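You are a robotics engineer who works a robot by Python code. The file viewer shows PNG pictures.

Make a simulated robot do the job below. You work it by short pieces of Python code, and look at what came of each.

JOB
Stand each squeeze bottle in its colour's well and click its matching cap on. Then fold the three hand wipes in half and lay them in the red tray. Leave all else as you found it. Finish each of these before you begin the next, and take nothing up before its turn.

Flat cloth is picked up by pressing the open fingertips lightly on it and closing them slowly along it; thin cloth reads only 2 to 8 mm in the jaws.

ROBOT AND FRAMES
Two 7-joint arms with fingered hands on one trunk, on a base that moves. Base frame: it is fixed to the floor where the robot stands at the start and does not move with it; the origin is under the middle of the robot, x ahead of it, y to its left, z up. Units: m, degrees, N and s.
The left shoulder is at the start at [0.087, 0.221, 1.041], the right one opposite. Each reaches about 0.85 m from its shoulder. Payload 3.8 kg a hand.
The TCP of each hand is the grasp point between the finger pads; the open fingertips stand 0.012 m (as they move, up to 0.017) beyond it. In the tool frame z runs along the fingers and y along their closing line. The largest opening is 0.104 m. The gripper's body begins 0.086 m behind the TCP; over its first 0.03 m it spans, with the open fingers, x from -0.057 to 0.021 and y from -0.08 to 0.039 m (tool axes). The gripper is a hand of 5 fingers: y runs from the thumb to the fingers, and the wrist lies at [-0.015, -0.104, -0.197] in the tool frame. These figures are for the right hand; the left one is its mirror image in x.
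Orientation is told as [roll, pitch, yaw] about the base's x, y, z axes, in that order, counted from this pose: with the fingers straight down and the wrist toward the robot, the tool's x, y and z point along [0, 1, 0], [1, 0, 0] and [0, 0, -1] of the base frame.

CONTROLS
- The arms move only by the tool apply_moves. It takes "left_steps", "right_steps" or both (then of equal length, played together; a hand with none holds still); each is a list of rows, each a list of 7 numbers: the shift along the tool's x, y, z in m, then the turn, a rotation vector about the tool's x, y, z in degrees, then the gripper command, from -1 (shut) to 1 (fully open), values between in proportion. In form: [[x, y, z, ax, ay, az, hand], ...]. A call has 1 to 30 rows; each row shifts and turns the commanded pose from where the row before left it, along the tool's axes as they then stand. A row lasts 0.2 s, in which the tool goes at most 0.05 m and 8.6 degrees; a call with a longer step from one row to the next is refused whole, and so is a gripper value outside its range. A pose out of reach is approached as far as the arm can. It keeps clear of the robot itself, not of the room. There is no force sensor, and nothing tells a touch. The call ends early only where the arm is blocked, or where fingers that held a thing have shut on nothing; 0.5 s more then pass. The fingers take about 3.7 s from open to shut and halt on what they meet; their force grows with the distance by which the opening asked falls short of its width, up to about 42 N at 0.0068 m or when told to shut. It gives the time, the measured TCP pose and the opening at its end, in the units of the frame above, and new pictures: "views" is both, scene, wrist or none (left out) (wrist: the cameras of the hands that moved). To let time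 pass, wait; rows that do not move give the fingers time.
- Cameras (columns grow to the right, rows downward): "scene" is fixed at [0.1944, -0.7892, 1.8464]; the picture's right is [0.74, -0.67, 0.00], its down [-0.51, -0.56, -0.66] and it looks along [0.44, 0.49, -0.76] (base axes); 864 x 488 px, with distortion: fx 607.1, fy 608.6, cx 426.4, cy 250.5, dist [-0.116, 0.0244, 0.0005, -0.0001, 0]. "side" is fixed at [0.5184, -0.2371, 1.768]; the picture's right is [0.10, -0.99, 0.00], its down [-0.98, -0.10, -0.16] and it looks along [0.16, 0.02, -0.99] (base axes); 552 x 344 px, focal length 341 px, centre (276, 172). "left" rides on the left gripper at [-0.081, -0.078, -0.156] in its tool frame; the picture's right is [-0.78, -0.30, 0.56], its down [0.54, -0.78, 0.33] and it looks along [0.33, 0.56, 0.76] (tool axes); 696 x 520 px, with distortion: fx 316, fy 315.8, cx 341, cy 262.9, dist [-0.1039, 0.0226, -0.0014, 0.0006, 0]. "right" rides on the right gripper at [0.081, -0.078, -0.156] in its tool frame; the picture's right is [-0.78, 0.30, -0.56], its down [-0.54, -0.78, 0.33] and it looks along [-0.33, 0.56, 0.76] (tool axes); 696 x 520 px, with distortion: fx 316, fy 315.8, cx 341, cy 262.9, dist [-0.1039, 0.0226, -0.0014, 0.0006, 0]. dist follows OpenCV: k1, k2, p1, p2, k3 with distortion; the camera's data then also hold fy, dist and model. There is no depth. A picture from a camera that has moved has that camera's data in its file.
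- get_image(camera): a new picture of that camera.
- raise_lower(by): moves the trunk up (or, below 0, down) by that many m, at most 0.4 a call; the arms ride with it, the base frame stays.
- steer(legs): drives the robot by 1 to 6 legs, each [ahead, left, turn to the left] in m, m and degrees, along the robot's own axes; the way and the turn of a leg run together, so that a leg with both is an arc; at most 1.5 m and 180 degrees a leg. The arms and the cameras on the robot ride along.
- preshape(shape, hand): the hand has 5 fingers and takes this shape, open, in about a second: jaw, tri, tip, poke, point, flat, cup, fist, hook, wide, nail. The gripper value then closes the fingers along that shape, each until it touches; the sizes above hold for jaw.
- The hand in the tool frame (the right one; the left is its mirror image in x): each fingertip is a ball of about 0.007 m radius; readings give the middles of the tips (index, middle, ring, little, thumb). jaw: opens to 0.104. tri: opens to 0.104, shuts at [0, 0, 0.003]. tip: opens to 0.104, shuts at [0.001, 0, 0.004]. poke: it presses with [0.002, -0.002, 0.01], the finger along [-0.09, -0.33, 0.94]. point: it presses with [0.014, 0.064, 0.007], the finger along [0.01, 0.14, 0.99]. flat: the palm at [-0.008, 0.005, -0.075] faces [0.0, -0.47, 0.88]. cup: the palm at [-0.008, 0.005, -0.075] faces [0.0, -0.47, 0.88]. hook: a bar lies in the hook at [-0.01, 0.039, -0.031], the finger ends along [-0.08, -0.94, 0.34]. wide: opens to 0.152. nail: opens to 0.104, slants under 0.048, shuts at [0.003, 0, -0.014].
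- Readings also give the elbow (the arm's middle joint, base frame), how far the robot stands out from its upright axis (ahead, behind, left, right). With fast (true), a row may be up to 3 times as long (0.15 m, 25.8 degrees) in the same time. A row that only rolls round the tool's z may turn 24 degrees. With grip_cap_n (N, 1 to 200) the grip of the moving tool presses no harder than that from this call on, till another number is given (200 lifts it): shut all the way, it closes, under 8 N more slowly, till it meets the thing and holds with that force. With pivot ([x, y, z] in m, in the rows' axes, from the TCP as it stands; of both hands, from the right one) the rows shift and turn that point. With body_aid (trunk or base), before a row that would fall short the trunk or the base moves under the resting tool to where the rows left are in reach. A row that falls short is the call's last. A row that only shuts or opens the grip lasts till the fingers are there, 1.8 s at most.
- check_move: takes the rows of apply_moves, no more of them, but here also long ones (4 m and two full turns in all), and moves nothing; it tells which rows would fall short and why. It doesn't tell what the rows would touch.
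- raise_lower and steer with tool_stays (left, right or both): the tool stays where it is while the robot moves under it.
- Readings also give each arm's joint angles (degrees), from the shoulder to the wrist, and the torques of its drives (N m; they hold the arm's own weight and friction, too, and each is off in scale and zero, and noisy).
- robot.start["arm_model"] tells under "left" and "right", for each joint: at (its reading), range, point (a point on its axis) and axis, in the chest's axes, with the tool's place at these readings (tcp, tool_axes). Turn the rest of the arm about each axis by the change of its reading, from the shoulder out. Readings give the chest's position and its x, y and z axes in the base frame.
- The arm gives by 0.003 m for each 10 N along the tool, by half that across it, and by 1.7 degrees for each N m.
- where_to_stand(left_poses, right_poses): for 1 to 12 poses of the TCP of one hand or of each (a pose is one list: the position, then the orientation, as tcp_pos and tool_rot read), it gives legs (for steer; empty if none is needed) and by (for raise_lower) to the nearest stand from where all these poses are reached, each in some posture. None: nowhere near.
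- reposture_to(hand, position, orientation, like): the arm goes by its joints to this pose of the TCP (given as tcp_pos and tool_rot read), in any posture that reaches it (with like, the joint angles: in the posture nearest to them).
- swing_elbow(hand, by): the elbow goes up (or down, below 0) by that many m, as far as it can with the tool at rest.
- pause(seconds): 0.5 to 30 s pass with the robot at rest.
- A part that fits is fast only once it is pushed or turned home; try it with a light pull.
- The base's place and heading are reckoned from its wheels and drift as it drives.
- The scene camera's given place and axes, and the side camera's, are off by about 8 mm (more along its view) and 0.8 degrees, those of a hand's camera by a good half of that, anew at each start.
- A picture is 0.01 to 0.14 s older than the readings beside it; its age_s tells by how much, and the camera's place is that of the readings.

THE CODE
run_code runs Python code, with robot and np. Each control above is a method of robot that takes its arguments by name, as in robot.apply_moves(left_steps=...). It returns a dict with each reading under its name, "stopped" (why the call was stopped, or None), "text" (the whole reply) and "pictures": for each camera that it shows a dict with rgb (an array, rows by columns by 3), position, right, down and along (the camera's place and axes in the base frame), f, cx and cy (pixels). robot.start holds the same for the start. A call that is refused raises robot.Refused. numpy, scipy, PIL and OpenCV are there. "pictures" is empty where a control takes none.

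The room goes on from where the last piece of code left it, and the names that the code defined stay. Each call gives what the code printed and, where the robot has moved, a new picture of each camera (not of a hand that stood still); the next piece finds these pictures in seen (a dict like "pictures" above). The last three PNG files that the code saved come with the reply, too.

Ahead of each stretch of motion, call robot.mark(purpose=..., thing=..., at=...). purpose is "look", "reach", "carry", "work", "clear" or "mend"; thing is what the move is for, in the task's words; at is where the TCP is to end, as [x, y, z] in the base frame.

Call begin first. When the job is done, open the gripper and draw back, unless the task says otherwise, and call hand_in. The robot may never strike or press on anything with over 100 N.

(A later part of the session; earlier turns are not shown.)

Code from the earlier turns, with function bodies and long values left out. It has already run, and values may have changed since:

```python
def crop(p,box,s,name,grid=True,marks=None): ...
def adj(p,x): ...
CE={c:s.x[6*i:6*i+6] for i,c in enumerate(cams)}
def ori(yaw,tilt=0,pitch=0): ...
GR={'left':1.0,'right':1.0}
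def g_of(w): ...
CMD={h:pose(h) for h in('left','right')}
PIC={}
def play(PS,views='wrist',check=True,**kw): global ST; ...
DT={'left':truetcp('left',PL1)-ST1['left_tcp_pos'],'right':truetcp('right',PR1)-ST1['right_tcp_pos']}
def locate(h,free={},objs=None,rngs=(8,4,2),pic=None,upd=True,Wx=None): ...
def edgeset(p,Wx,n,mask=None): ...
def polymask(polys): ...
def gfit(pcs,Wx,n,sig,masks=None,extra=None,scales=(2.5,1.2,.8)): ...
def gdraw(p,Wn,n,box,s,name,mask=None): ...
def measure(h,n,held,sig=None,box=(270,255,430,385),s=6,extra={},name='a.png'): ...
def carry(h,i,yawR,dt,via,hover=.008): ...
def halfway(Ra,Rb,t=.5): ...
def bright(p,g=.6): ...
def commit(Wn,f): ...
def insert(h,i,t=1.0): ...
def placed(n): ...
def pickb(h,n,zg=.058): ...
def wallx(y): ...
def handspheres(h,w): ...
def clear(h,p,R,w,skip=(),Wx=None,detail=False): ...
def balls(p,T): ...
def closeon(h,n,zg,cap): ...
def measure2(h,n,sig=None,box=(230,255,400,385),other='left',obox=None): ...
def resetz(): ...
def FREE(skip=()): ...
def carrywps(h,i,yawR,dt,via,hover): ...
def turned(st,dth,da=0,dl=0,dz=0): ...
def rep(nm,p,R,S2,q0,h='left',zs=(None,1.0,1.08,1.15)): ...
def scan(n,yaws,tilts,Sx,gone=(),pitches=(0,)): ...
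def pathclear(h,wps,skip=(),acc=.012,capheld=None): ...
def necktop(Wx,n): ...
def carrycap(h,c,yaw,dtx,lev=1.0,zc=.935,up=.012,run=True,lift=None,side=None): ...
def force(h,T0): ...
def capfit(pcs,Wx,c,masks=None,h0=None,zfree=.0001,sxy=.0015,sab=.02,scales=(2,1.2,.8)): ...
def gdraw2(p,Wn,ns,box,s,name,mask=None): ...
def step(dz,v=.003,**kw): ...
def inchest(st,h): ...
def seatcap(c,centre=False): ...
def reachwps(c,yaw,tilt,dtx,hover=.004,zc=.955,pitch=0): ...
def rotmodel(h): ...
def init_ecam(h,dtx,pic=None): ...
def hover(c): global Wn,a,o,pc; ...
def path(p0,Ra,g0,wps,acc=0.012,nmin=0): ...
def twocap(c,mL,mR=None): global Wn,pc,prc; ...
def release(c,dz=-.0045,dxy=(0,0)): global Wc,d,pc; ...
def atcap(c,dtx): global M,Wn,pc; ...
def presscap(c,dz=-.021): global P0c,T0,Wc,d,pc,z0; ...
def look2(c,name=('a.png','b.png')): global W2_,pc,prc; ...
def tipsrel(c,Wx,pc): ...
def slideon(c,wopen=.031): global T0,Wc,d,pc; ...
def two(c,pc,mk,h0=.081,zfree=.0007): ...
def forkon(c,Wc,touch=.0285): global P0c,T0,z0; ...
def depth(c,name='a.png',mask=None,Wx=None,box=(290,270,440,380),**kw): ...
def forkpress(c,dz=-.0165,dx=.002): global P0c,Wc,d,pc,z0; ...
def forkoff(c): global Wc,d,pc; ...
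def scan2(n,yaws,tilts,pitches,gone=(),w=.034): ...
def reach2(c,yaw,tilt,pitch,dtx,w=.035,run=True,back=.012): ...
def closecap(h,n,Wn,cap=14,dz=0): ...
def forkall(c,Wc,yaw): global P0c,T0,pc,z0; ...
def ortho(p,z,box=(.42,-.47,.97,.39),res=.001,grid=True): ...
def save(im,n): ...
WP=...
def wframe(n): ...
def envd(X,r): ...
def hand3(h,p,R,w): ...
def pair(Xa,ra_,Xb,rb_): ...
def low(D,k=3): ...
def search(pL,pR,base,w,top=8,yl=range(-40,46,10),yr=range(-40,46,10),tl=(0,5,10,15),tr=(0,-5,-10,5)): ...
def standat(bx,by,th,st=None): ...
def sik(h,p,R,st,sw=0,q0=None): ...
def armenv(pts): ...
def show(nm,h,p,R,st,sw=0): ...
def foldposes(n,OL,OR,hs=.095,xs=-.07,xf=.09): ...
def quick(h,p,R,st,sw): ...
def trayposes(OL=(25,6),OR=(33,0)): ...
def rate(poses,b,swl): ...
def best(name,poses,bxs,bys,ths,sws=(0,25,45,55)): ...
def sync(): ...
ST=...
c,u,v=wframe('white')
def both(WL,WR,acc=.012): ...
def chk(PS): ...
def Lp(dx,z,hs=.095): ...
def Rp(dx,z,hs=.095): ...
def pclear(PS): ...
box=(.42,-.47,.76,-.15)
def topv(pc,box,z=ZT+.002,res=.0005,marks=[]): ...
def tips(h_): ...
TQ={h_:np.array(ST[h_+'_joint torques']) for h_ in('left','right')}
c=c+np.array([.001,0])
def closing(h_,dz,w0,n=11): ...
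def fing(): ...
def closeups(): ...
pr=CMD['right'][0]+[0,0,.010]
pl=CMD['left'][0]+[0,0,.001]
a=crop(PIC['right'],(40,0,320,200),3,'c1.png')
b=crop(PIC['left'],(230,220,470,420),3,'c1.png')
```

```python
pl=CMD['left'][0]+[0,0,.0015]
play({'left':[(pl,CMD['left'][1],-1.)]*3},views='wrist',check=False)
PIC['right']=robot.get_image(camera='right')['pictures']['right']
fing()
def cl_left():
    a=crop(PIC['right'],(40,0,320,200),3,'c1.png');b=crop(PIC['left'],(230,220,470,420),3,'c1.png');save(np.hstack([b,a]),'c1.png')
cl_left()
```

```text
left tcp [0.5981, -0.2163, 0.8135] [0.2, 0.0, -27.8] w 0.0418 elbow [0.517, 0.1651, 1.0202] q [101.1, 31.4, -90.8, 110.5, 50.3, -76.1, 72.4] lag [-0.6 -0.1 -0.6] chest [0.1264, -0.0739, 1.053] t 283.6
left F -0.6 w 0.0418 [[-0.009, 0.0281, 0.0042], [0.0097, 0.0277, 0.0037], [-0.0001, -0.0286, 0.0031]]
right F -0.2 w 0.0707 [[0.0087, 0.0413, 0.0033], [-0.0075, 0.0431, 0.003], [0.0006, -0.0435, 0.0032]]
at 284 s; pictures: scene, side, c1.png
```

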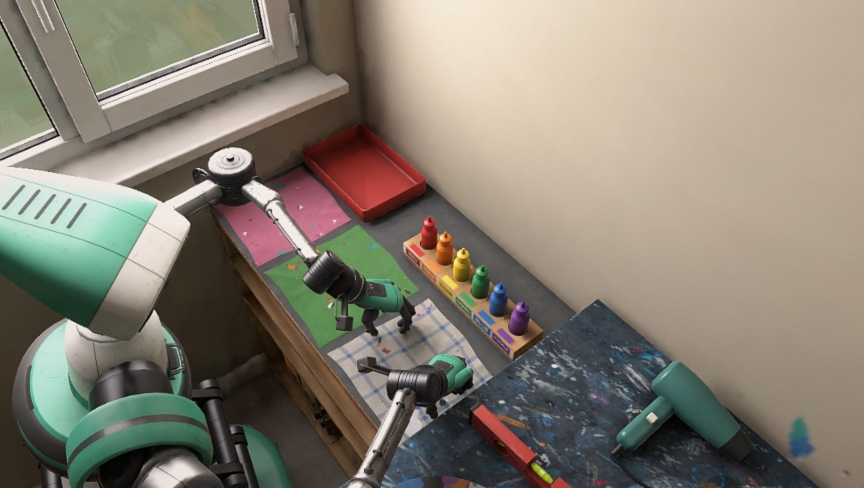

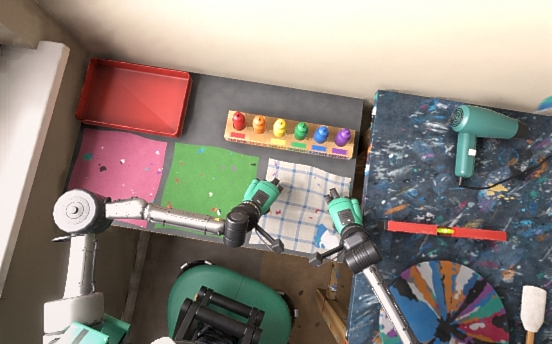

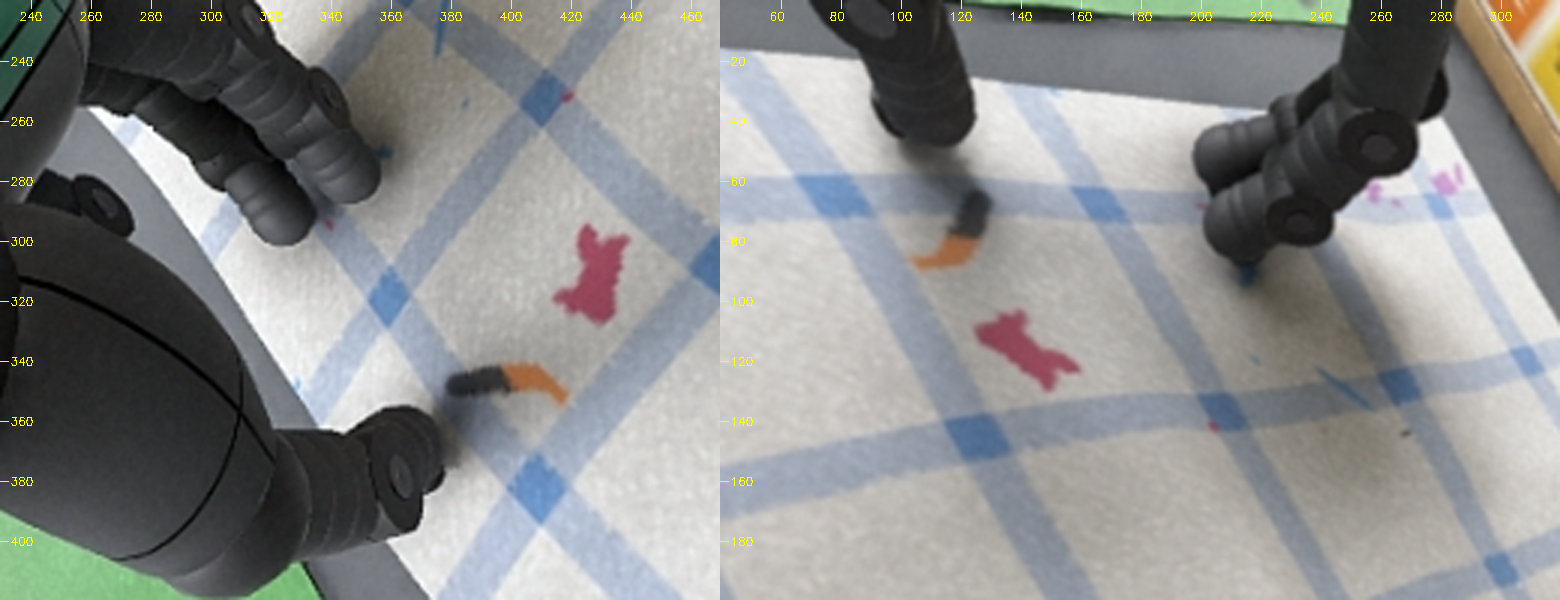

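```python
pl=CMD['left'][0]+[0,0,.006]
play({'left':[(pl,CMD['left'][1],-1.)]*2},views='wrist',check=False)
PIC['right']=robot.get_image(camera='right')['pictures']['right']
fing();cl_left();print(ST['text'][:300])
```

```text
left tcp [0.597, -0.2165, 0.819] [0.2, 0.0, -27.9] w 0.0418 elbow [0.5171, 0.1648, 1.0219] q [101.5, 31.5, -90.3, 110.8, 50.9, -76.6, 72.3] lag [-1.7 -0.3 -1.1] chest [0.1263, -0.0739, 1.0531] t 286.8
left F -0.5 w 0.0418 [[-0.009, 0.0281, 0.0042], [0.0097, 0.0277, 0.0037], [-0.0001, -0.0286, 0.0031]]
right F -0.4 w 0.0707 [[0.0087, 0.0413, 0.0033], [-0.0075, 0.0431, 0.003], [0.0006, -0.0435, 0.0032]]
clock: 286.8
left_tcp_pos: [0.597, -0.2165, 0.819]
left_tool_rot: [0.2, 0.0, -27.9]
left_width: 0.0418
left_shape: tri
left_fingertips: [[-0.009, 0.0281, 0.0042], [0.0097, 0.0277, 0.0037], [0.0246, -0.0067, -0.0558], [0.0365, -0.0092, -0.0613], [-0.0001, -0.0286, 0.0031]]
left_joint angles: [101.5,
at 288 s; pictures: scene, left, side, c1.png
```

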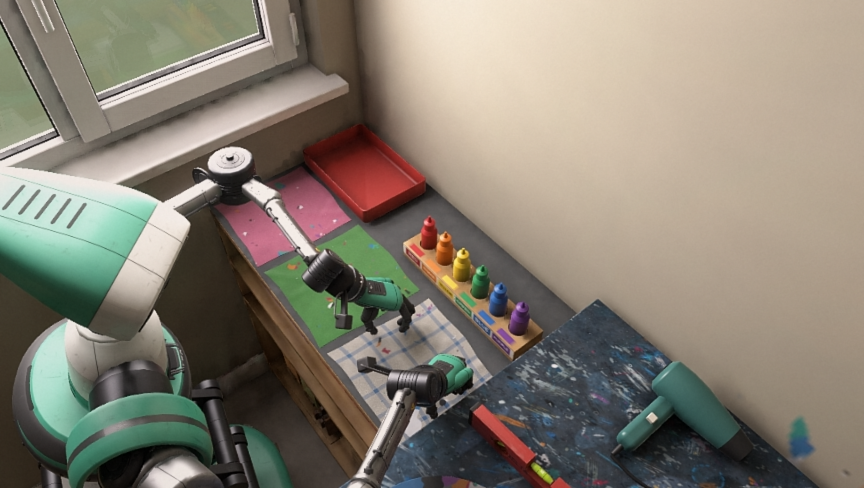

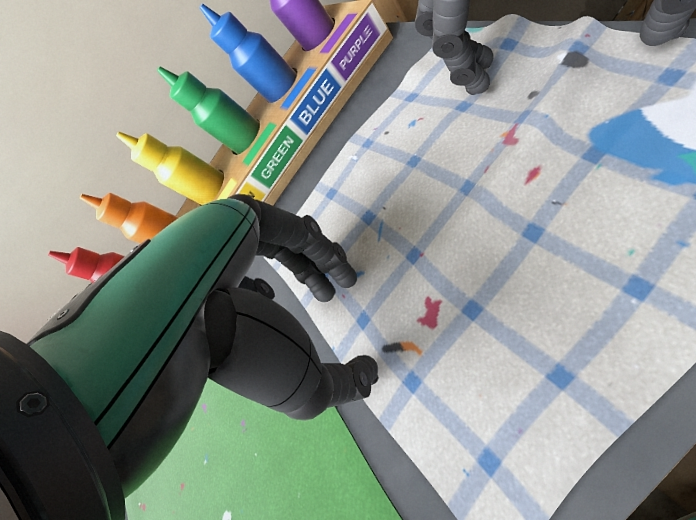

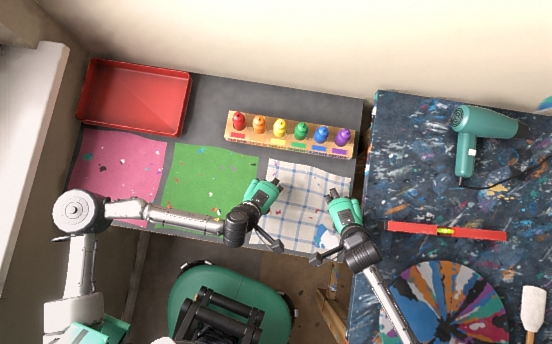

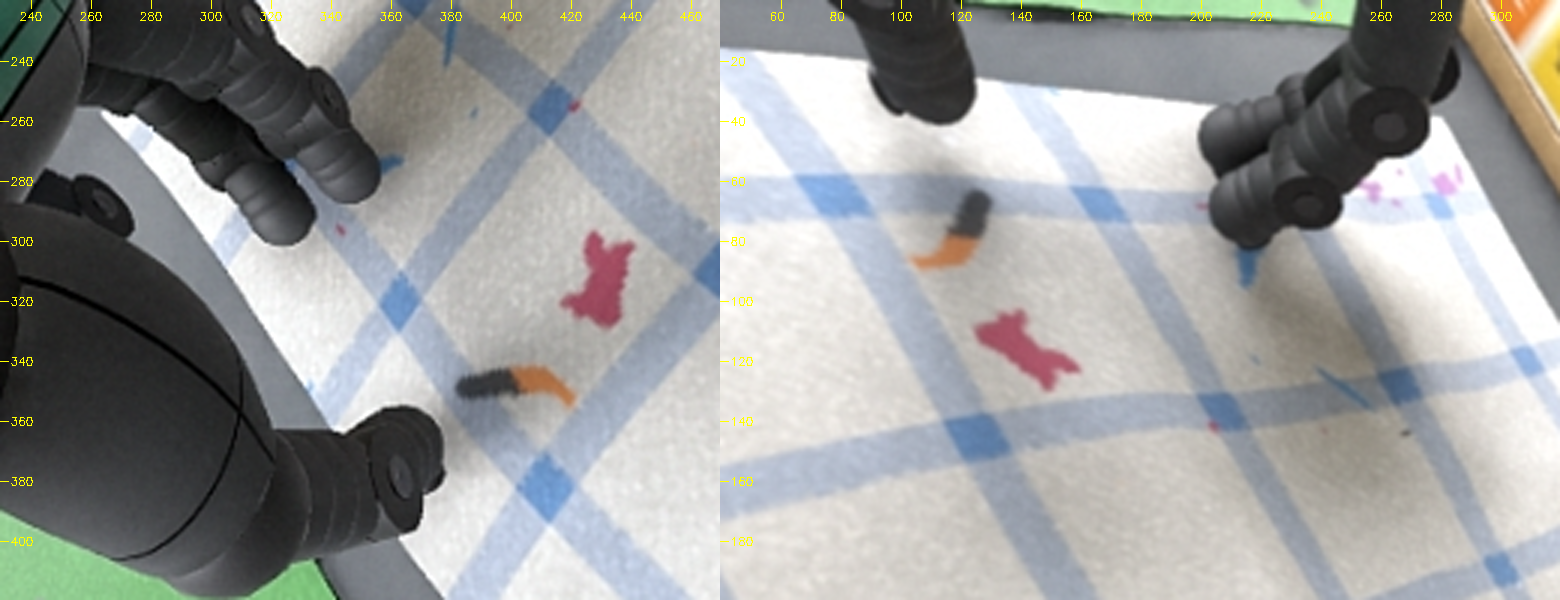

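```python
pcL,_,ML=locate('left');pcR,_,MR=locate('right')
mk=[WP['white']]+list(tips('left'))+list(tips('right'))
save(np.hstack([topv(pcL,box,marks=mk),topv(pcR,box,marks=mk)]),'t1.png')
ps=adj(seen['side'],CE['side']);save(topv(ps,box,res=.0006,marks=[WP['white']]),'t2.png')
def tipz(h_,R_,w):
    yt=w/2+.007;s=-1 if h_=='left' else 1
    zf=np.interp(w,[0,.03,.045,.07,.104],[.004,.0038,.0042,.0036,.0035]);zth=np.interp(w,[0,.07,.104],[.003,.003,.002])
    return (np.array([[s*.0088,yt,zf],[-s*.0088,yt,zf],[0,-yt,zth]])@R_.T)[:,2]*1000
for h_,O in(('left',ori(-28,0,-1.5)),('right',ori(22,-4,-2)),('right',ori(22,-3,-2))):
    print(h_,[tipz(h_,O,w).round(1).tolist() for w in(.06,.04,.02)])
for O in(ori(22,-4,-2),ori(22,-3,-2),ori(25,-3,-2),ori(22,0,-1.5)):
    for dx in(0,.08):
        XR,rR=hand3('right',np.r_[c-v*.092+u*dx,.82],O,.06);XL,rL=hand3('left',np.r_[c+v*.092+u*dx,.82],ori(-28,0,-1.5),.06);print(low(envd(XR,rR)),round(pair(XL,rL,XR,rR)*1000))
```

```text
cam [-3.2  3.1 -1.2] [ 0.14 -0.55 -0.11] n 504 mad 0.34
true tcp [ 0.5883 -0.2158  0.8294] d told [-8.7  0.7 10.4] d cmd [-10.4   0.4   9.3]
cam [-5.  -2.2  3.7] [ 0.84 -0.44 -0.41] n 422 mad 0.34
true tcp [ 0.5731 -0.4051  0.8256] d told [-4.7  0.9  1.9] d cmd [-4.   1.   2.1]
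left [[-2.9, -2.9, -4.0], [-3.4, -3.4, -3.7], [-3.4, -3.4, -3.4]]
right [[-3.2, -1.9, -4.3], [-3.7, -2.5, -3.9], [-3.9, -2.6, -3.6]]
right [[-3.0, -2.1, -4.3], [-3.6, -2.7, -3.9], [-3.7, -2.8, -3.6]]
[('hi', 13), ('level', 21), ('rack', 98)] 46
[('hi', 11), ('level', 12), ('rack', 19)] 46
[('hi', 11), ('level', 19), ('rack', 98)] 48
[('hi', 10), ('level', 10), ('rack', 18)] 48
[('hi', 11), ('level', 15), ('rack', 99)] 54
[('level', 8), ('hi', 10), ('rack', 19)] 54
[('hi', 7), ('level', 13), ('rack', 97)] 54
[('hi', 5), ('level', 7), ('rack', 17)] 54
at 288 s; pictures: t1.png, t2.png
```

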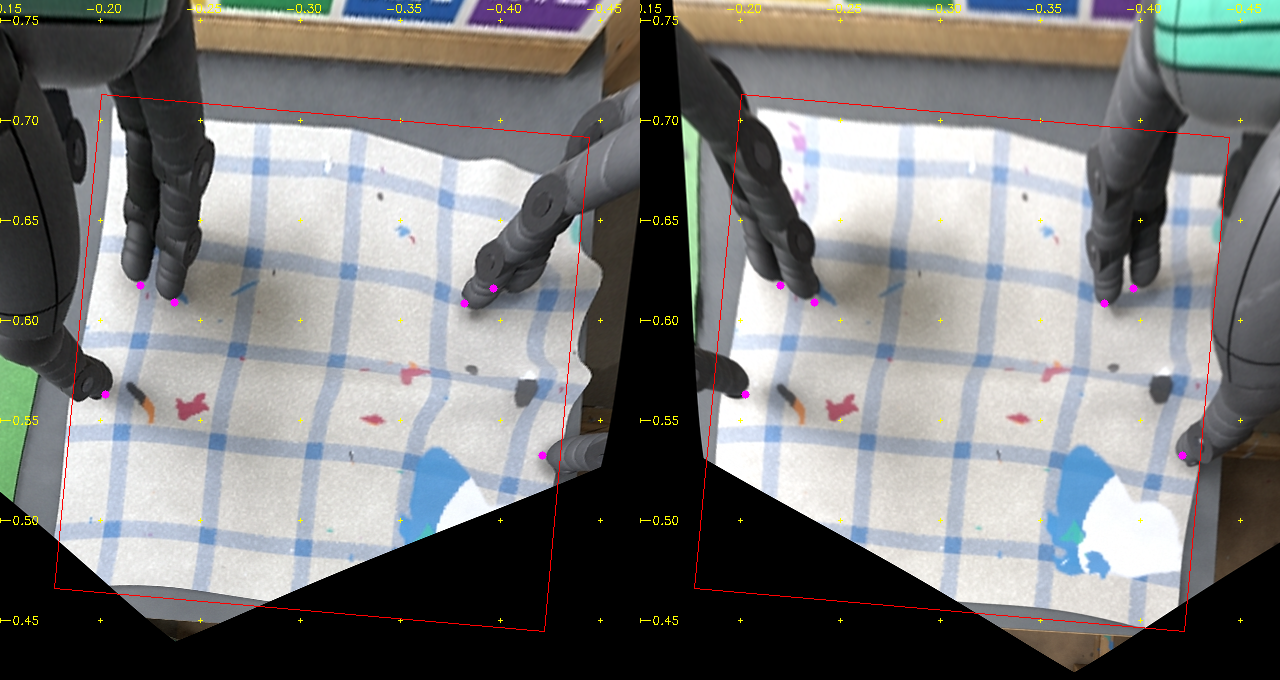

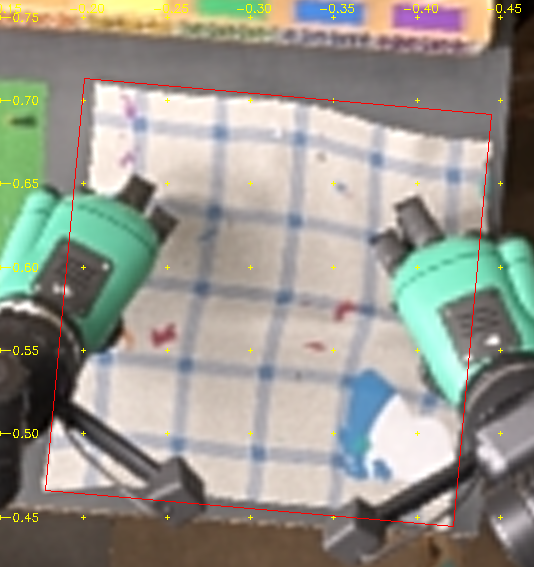

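```python
OL,OR=ori(-28,0,-1.5),ori(22,-5,-2.5);g60=g_of(.06)
pL=np.array([.585,-.219,0])-DT['left'];pR=np.array([.564,-.402,0])-DT['right']
robot.mark(purpose='reach',thing='white hand wipe',at=[float(pL[0]),float(pL[1]),.8085])
def Z(p,z): return np.r_[p[:2],z]
PS={'left':[(Z(pL,.821),OL,g60)]*3+[(Z(pL,z),OL,g60) for z in(.817,.812,.8085)],
    'right':[(Z(pR,.826),OR,g60)]*3+[(Z(pR,z),OR,g60) for z in(.8215,.8165,.8127)]}
play(PS,grip_cap_n=200)
fing();closeups()
```

```text
left tcp [0.5938, -0.2199, 0.8115] [-0.2, -1.3, -27.8] w 0.0577 elbow [0.5169, 0.1648, 1.0162] q [100.2, 31.3, -90.9, 111.4, 48.0, -75.9, 74.0] lag [-1.6 -0.5  3. ] chest [0.1253, -0.0733, 1.0535] t 290.2
right tcp [0.5687, -0.4023, 0.8161] [-5.1, -2.4, 22.2] w 0.0596 elbow [0.179, -0.585, 1.0961] q [-48.5, 118.5, 53.6, 112.8, 81.1, -35.3, 15.9] lag [0.7 0.7 3.4] chest [0.1253, -0.0733, 1.0535] t 290.2
left F -8.7 w 0.0577 [[-0.0093, 0.0371, 0.0041], [0.0091, 0.0373, 0.004], [0.0001, -0.0371, 0.0033]]
right F -6.6 w 0.0596 [[0.0082, 0.0367, 0.0046], [-0.0078, 0.0364, 0.0038], [-0.0006, -0.0391, 0.0031]]
at 290 s; pictures: scene, right, left, side, c1.png
```

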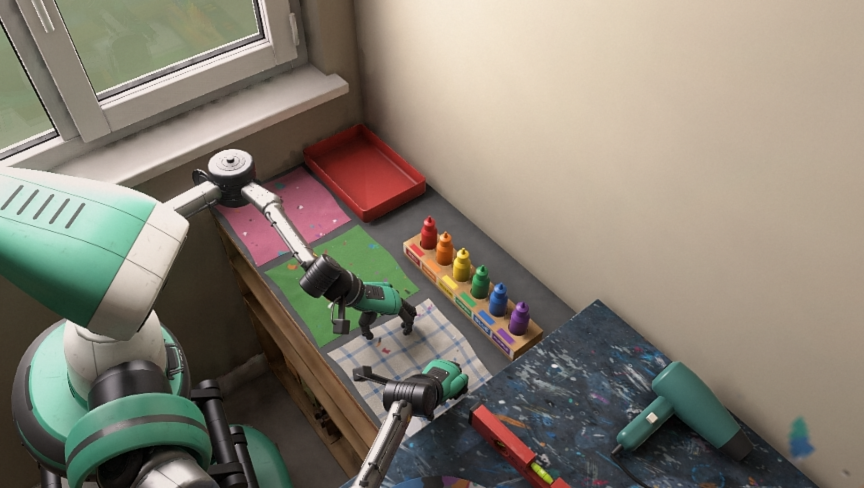

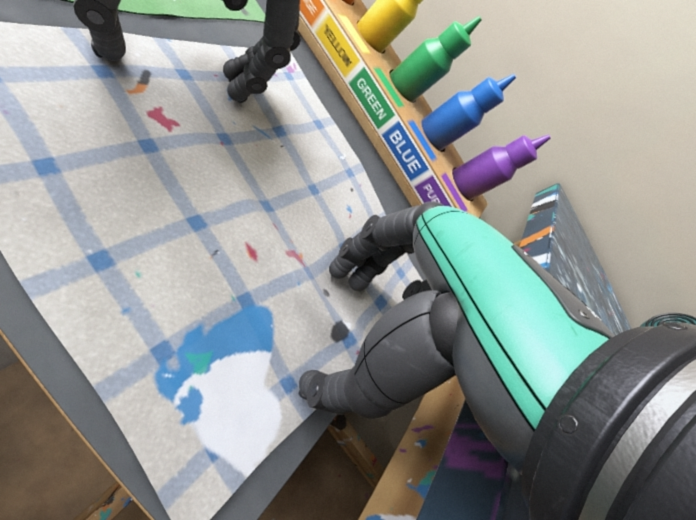

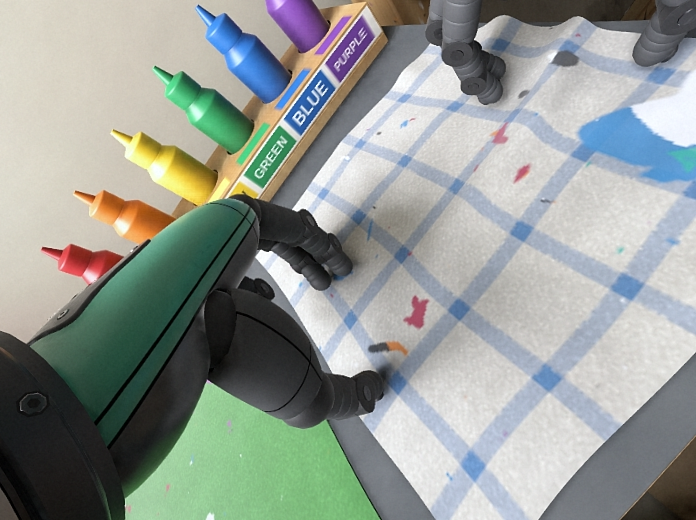

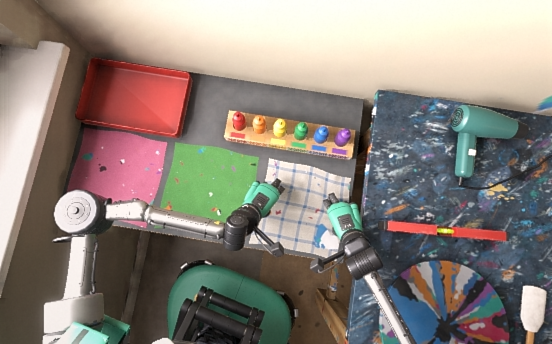

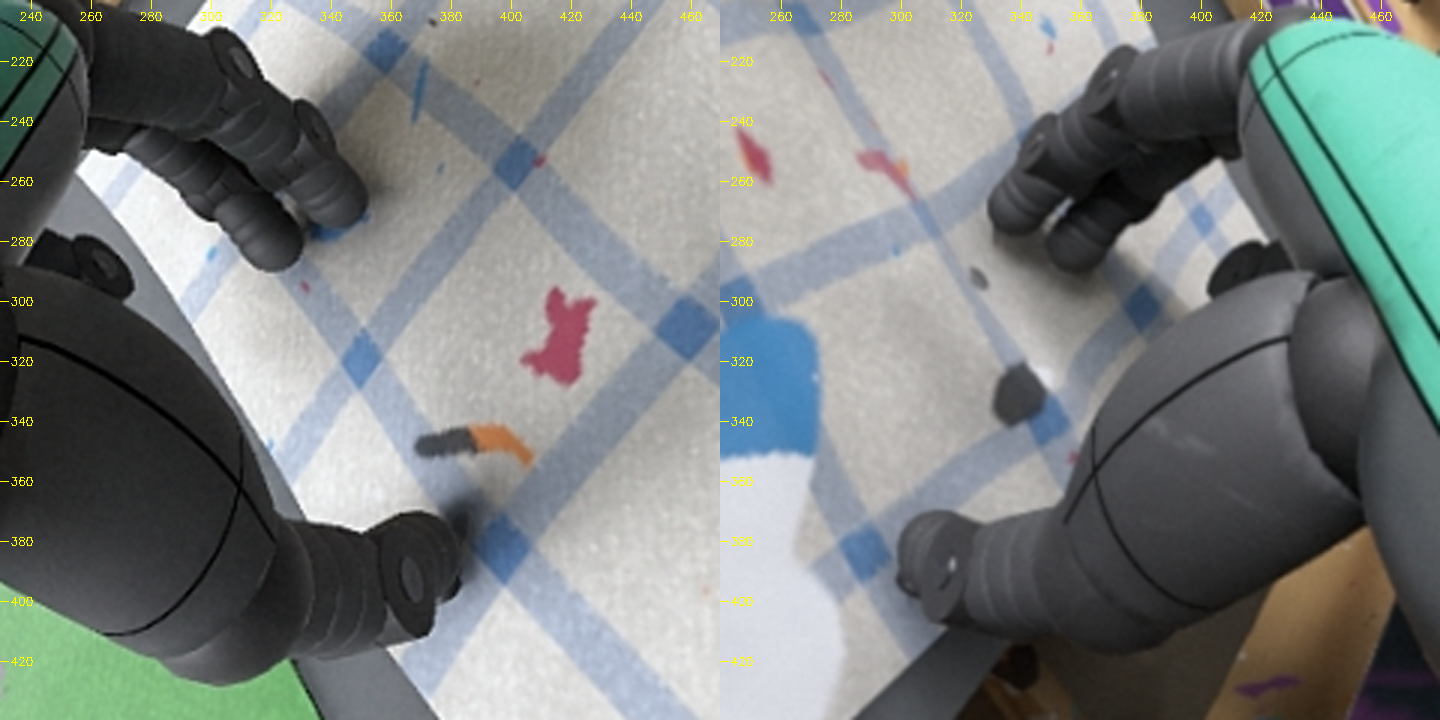

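```python
robot.mark(purpose='work',thing='white hand wipe',at=[float(x) for x in CMD['left'][0]])
pl=CMD['left'][0]+[0,0,.0012];pr=CMD['right'][0]+[0,0,.001]
play({'left':[(pl,OL,-1.)]*10,'right':[(pr,OR,-1.)]*10},views='wrist',check=False)
fing();closeups()
```

```text
left tcp [0.594, -0.22, 0.8119] [-0.2, -1.4, -27.8] w 0.0133 elbow [0.5169, 0.1642, 1.0159] q [100.3, 31.3, -90.8, 111.5, 48.1, -76.0, 74.0] lag [-1.4 -0.6  2.2] chest [0.1257, -0.0735, 1.0532] t 292.7
right tcp [0.5683, -0.403, 0.816] [-5.1, -2.4, 22.2] w 0.0163 elbow [0.1791, -0.5852, 1.0949] q [-48.4, 118.4, 53.5, 112.9, 81.2, -35.3, 15.8] lag [0.3 0.  2.3] chest [0.1257, -0.0735, 1.0532] t 292.7
left F -7.4 w 0.0133 [[-0.0079, -0.0026, 0.0027], [0.0079, 0.0018, 0.0047], [0.0001, -0.0371, 0.0033]]
right F -4.3 w 0.0163 [[0.0091, -0.0006, 0.0037], [-0.0099, 0.0009, 0.0043], [0.0004, -0.0383, 0.0039]]
at 293 s; pictures: scene, right, left, side, c1.png
```

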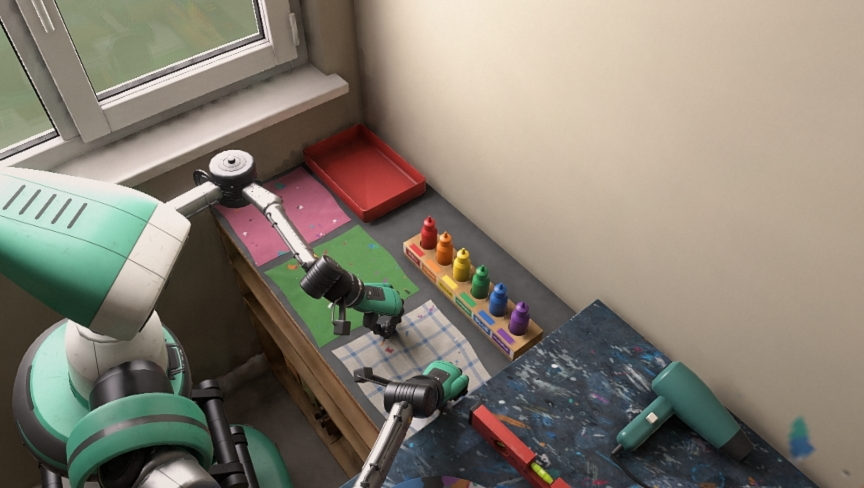

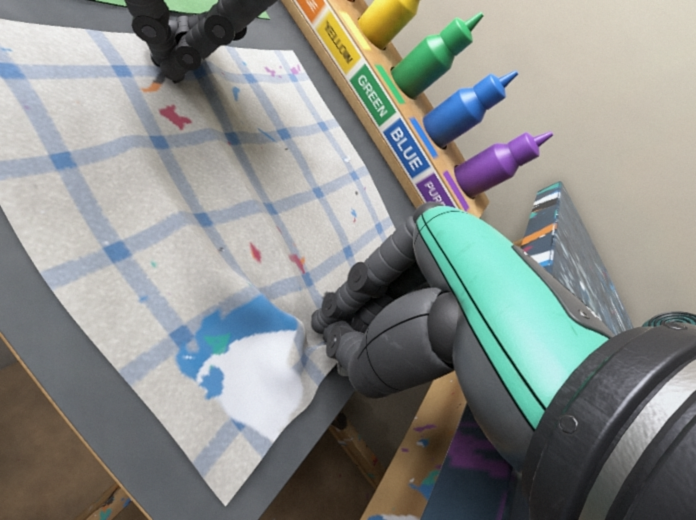

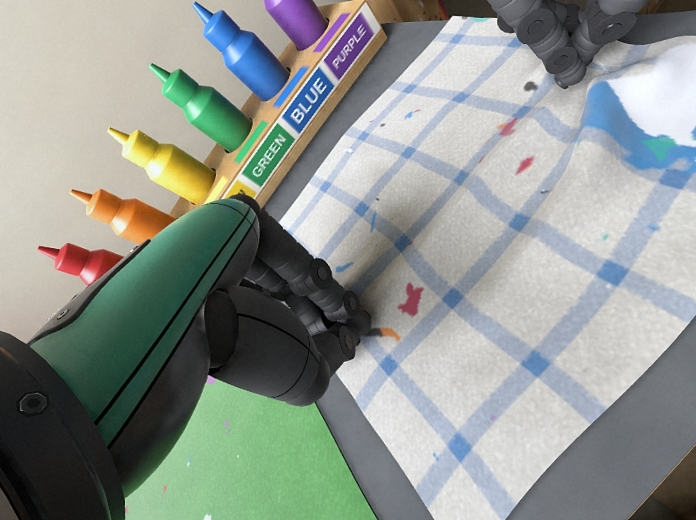

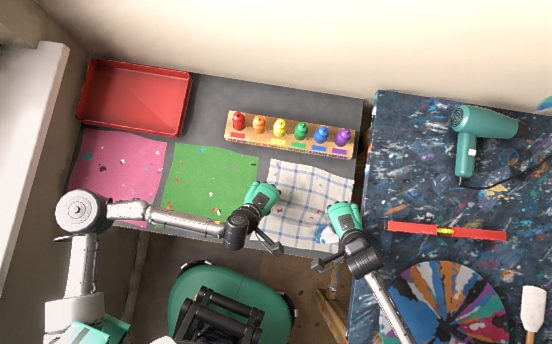

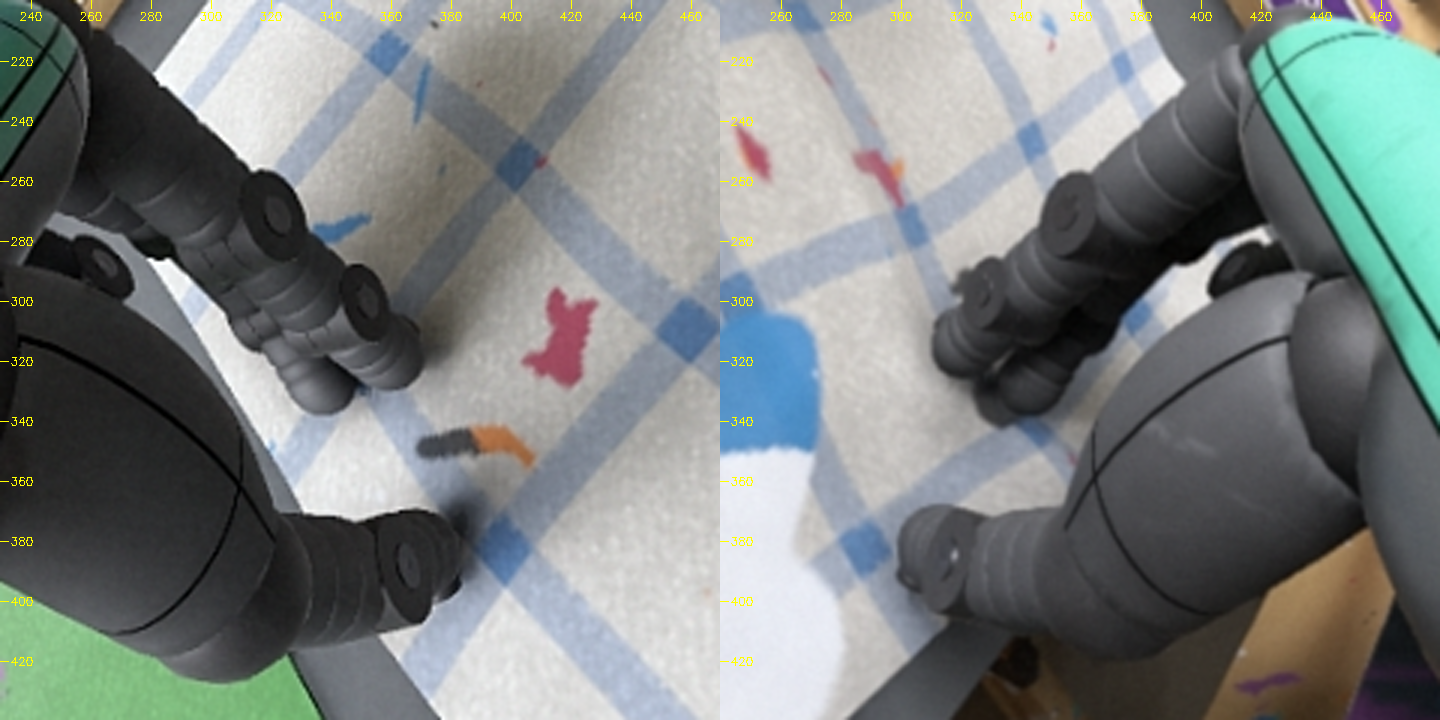

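```python
def now():
    for k in('left','right'): PIC[k]=robot.get_image(camera=k)['pictures'][k]
    t=robot.check_move(left_steps=[[0,0,0,0,0,0,GR['left']]],right_steps=[[0,0,0,0,0,0,GR['right']]])['text']
    import re,json
    for k in('left','right'):
        m=re.search(k+r' fingertips[^\[]*(\[\[.*?\]\])',t);F=np.array(json.loads(m.group(1)));p_,R_=CMD[k]
        print(k,((F-p_)@R_*1000)[[0,1,4]].round(0).tolist())
now();closeups()
a=crop(PIC['left'],(440,0,696,170),3,'c2.png');b=crop(PIC['right'],(60,0,316,170),3,'c2.png')
save(np.hstack([b,a]),'c2.png')
```

```text
left [[-9.0, -6.0, 3.0], [10.0, -17.0, -5.0], [0.0, -9.0, -2.0]]
right [[7.0, -4.0, 2.0], [-11.0, -16.0, -7.0], [-1.0, -6.0, -1.0]]
at 293 s; pictures: scene, side, c1.png, c2.png
```

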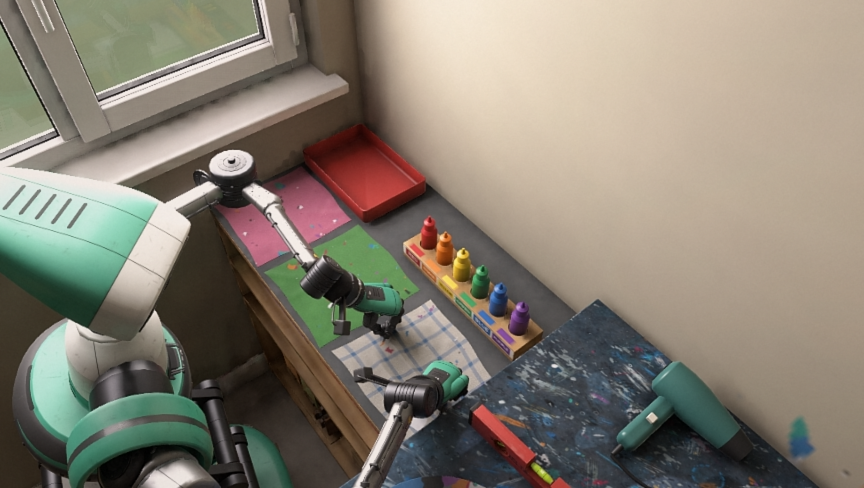

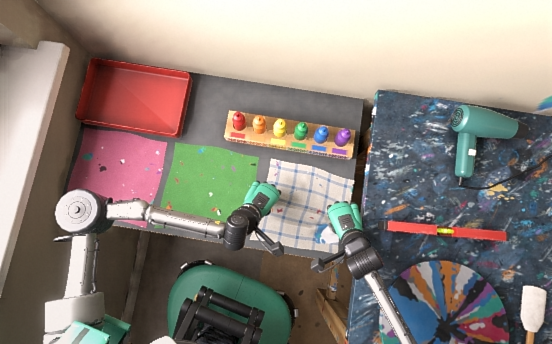

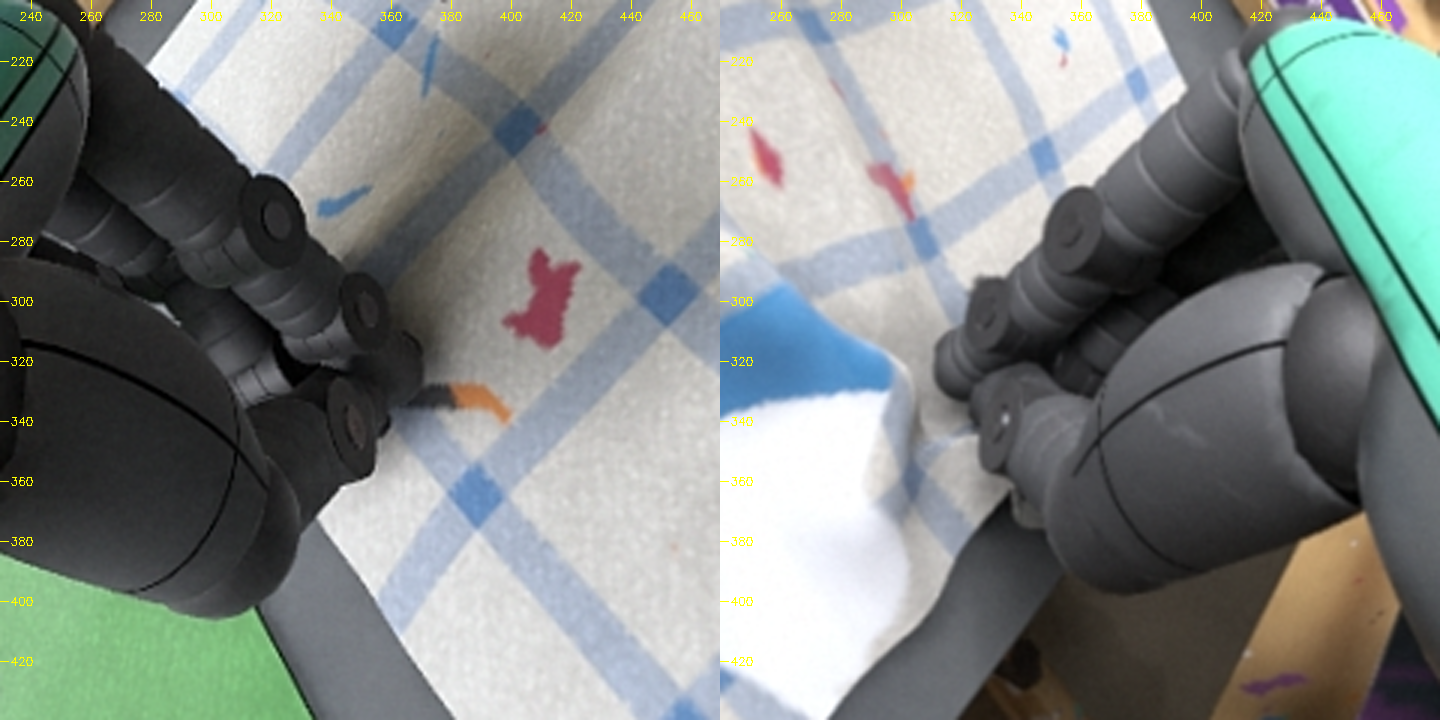

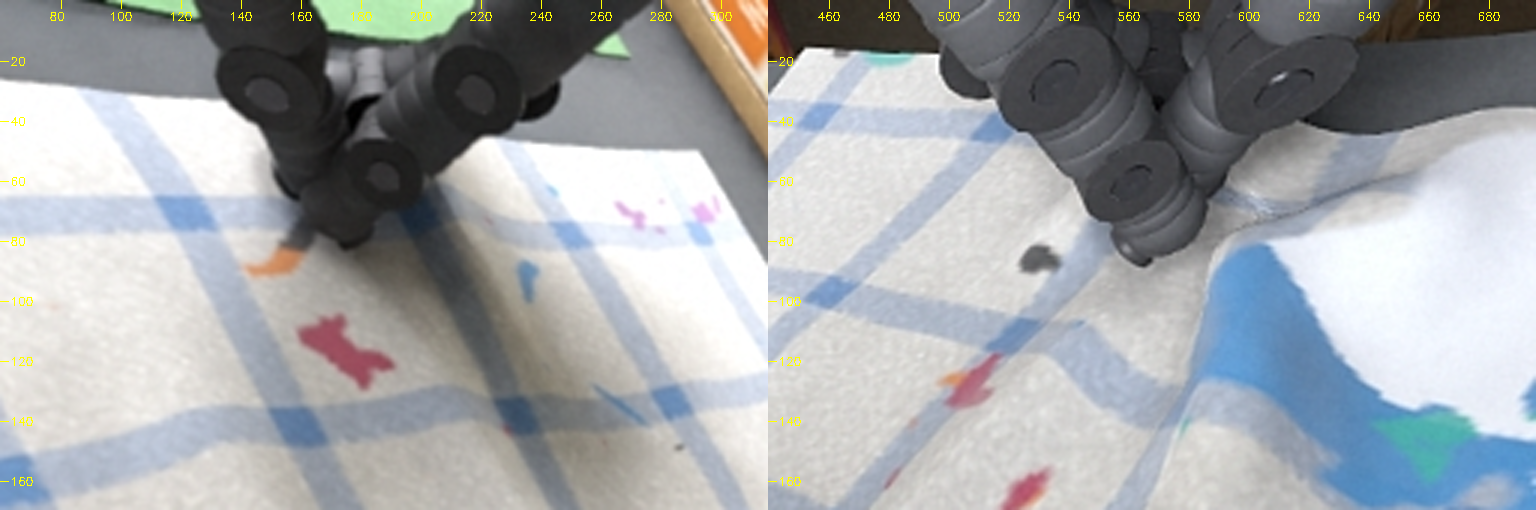

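```python
robot.mark(purpose='mend',thing='white hand wipe',at=[float(x) for x in CMD['left'][0]+[0,0,.025]])
PS=both([(CMD['left'][0]+[0,0,.025],None,None,.012,0)],[(CMD['right'][0]+[0,0,.025],None,None,.012,0)])
play(PS,check=False);fing()
```

```text
STOPPED stopped in row 1 (left hand): the held thing left the tool; the commanded pose is now the measured one
left tcp [0.594, -0.2195, 0.8152] [-0.2, -1.5, -27.8] w 0.0 elbow [0.5168, 0.1649, 1.0171] q [100.5, 31.5, -90.5, 111.9, 48.1, -76.4, 74.0] lag [0. 0. 0.] chest [0.1264, -0.0737, 1.0531] t 293.8
right tcp [0.5682, -0.4033, 0.8199] [-5.1, -2.5, 22.2] w 0.0 elbow [0.1769, -0.5849, 1.0959] q [-47.9, 118.1, 53.6, 113.2, 81.5, -35.7, 15.6] lag [0. 0. 0.] chest [0.1264, -0.0737, 1.0531] t 293.8
left F -1.2 w 0.0 [[-0.0082, -0.0035, 0.0019], [0.0101, -0.0147, -0.0051], [0.0008, -0.0036, -0.0017]]
right F -0.5 w 0.0 [[0.0079, -0.0043, 0.0021], [-0.0107, -0.0161, -0.0064], [-0.001, -0.004, -0.0023]]
at 294 s; pictures: scene, right, left, side
```

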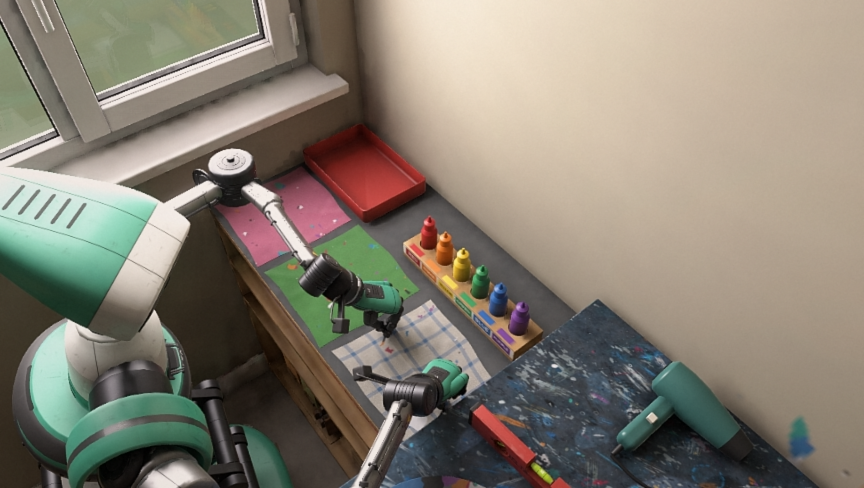

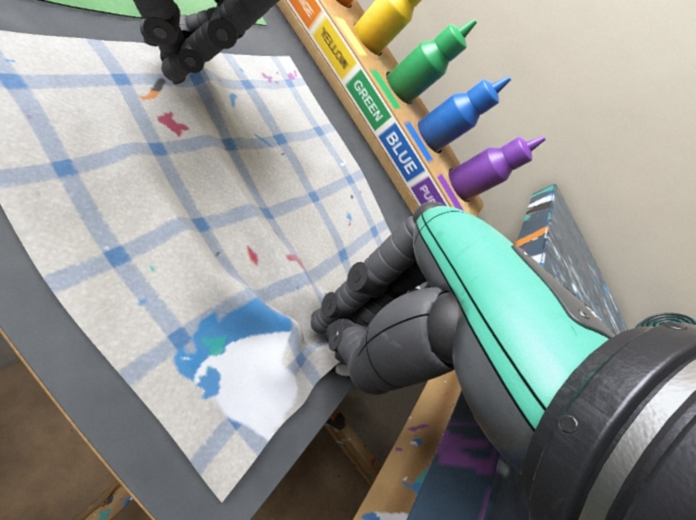

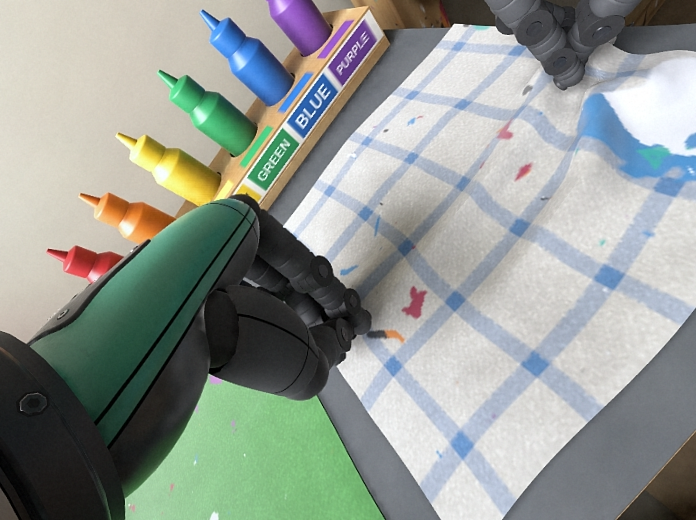

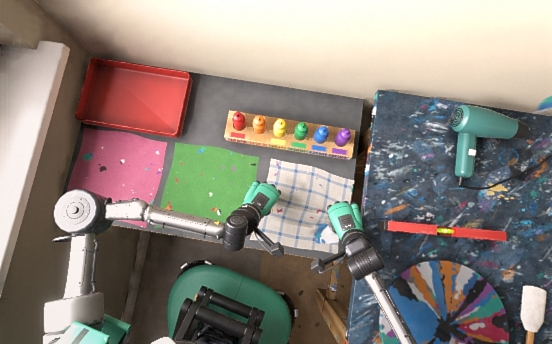

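```python
PS=both([(CMD['left'][0]+[0,0,.02],None,None,.012,0)],[(CMD['right'][0]+[0,0,.02],None,None,.012,0)])
PS['left']=[(p_,R_,g60) for p_,R_,g_ in PS['left']]
play(PS,check=False);fing()
a=crop(PIC['left'],(400,0,696,230),3,'c2.png');b=crop(PIC['right'],(180,230,460,460),3,'c2.png')
save(np.hstack([a,b]),'c2.png')
```

```text
left tcp [0.5934, -0.2198, 0.8346] [-0.2, -1.5, -27.8] w 0.0592 elbow [0.517, 0.165, 1.0252] q [101.9, 31.5, -88.7, 112.3, 50.5, -78.0, 72.9] lag [-0.6 -0.3 -0.6] chest [0.1266, -0.0738, 1.053] t 294.9
right tcp [0.5684, -0.4036, 0.8406] [-5.1, -2.5, 22.2] w 0.0 elbow [0.172, -0.5849, 1.102] q [-45.5, 117.5, 54.5, 113.5, 84.8, -38.1, 13.7] lag [ 0.2 -0.3  0.7] chest [0.1266, -0.0738, 1.053] t 294.9
left F -0.6 w 0.0592 [[-0.0089, 0.0378, 0.0033], [0.0096, 0.0379, 0.0051], [-0.0005, -0.039, 0.0015]]
right F -1.0 w 0.0 [[0.0081, -0.0018, 0.0025], [-0.0109, -0.0134, -0.0064], [-0.0017, -0.0011, -0.0036]]
at 295 s; pictures: scene, right, left, side, c2.png
```

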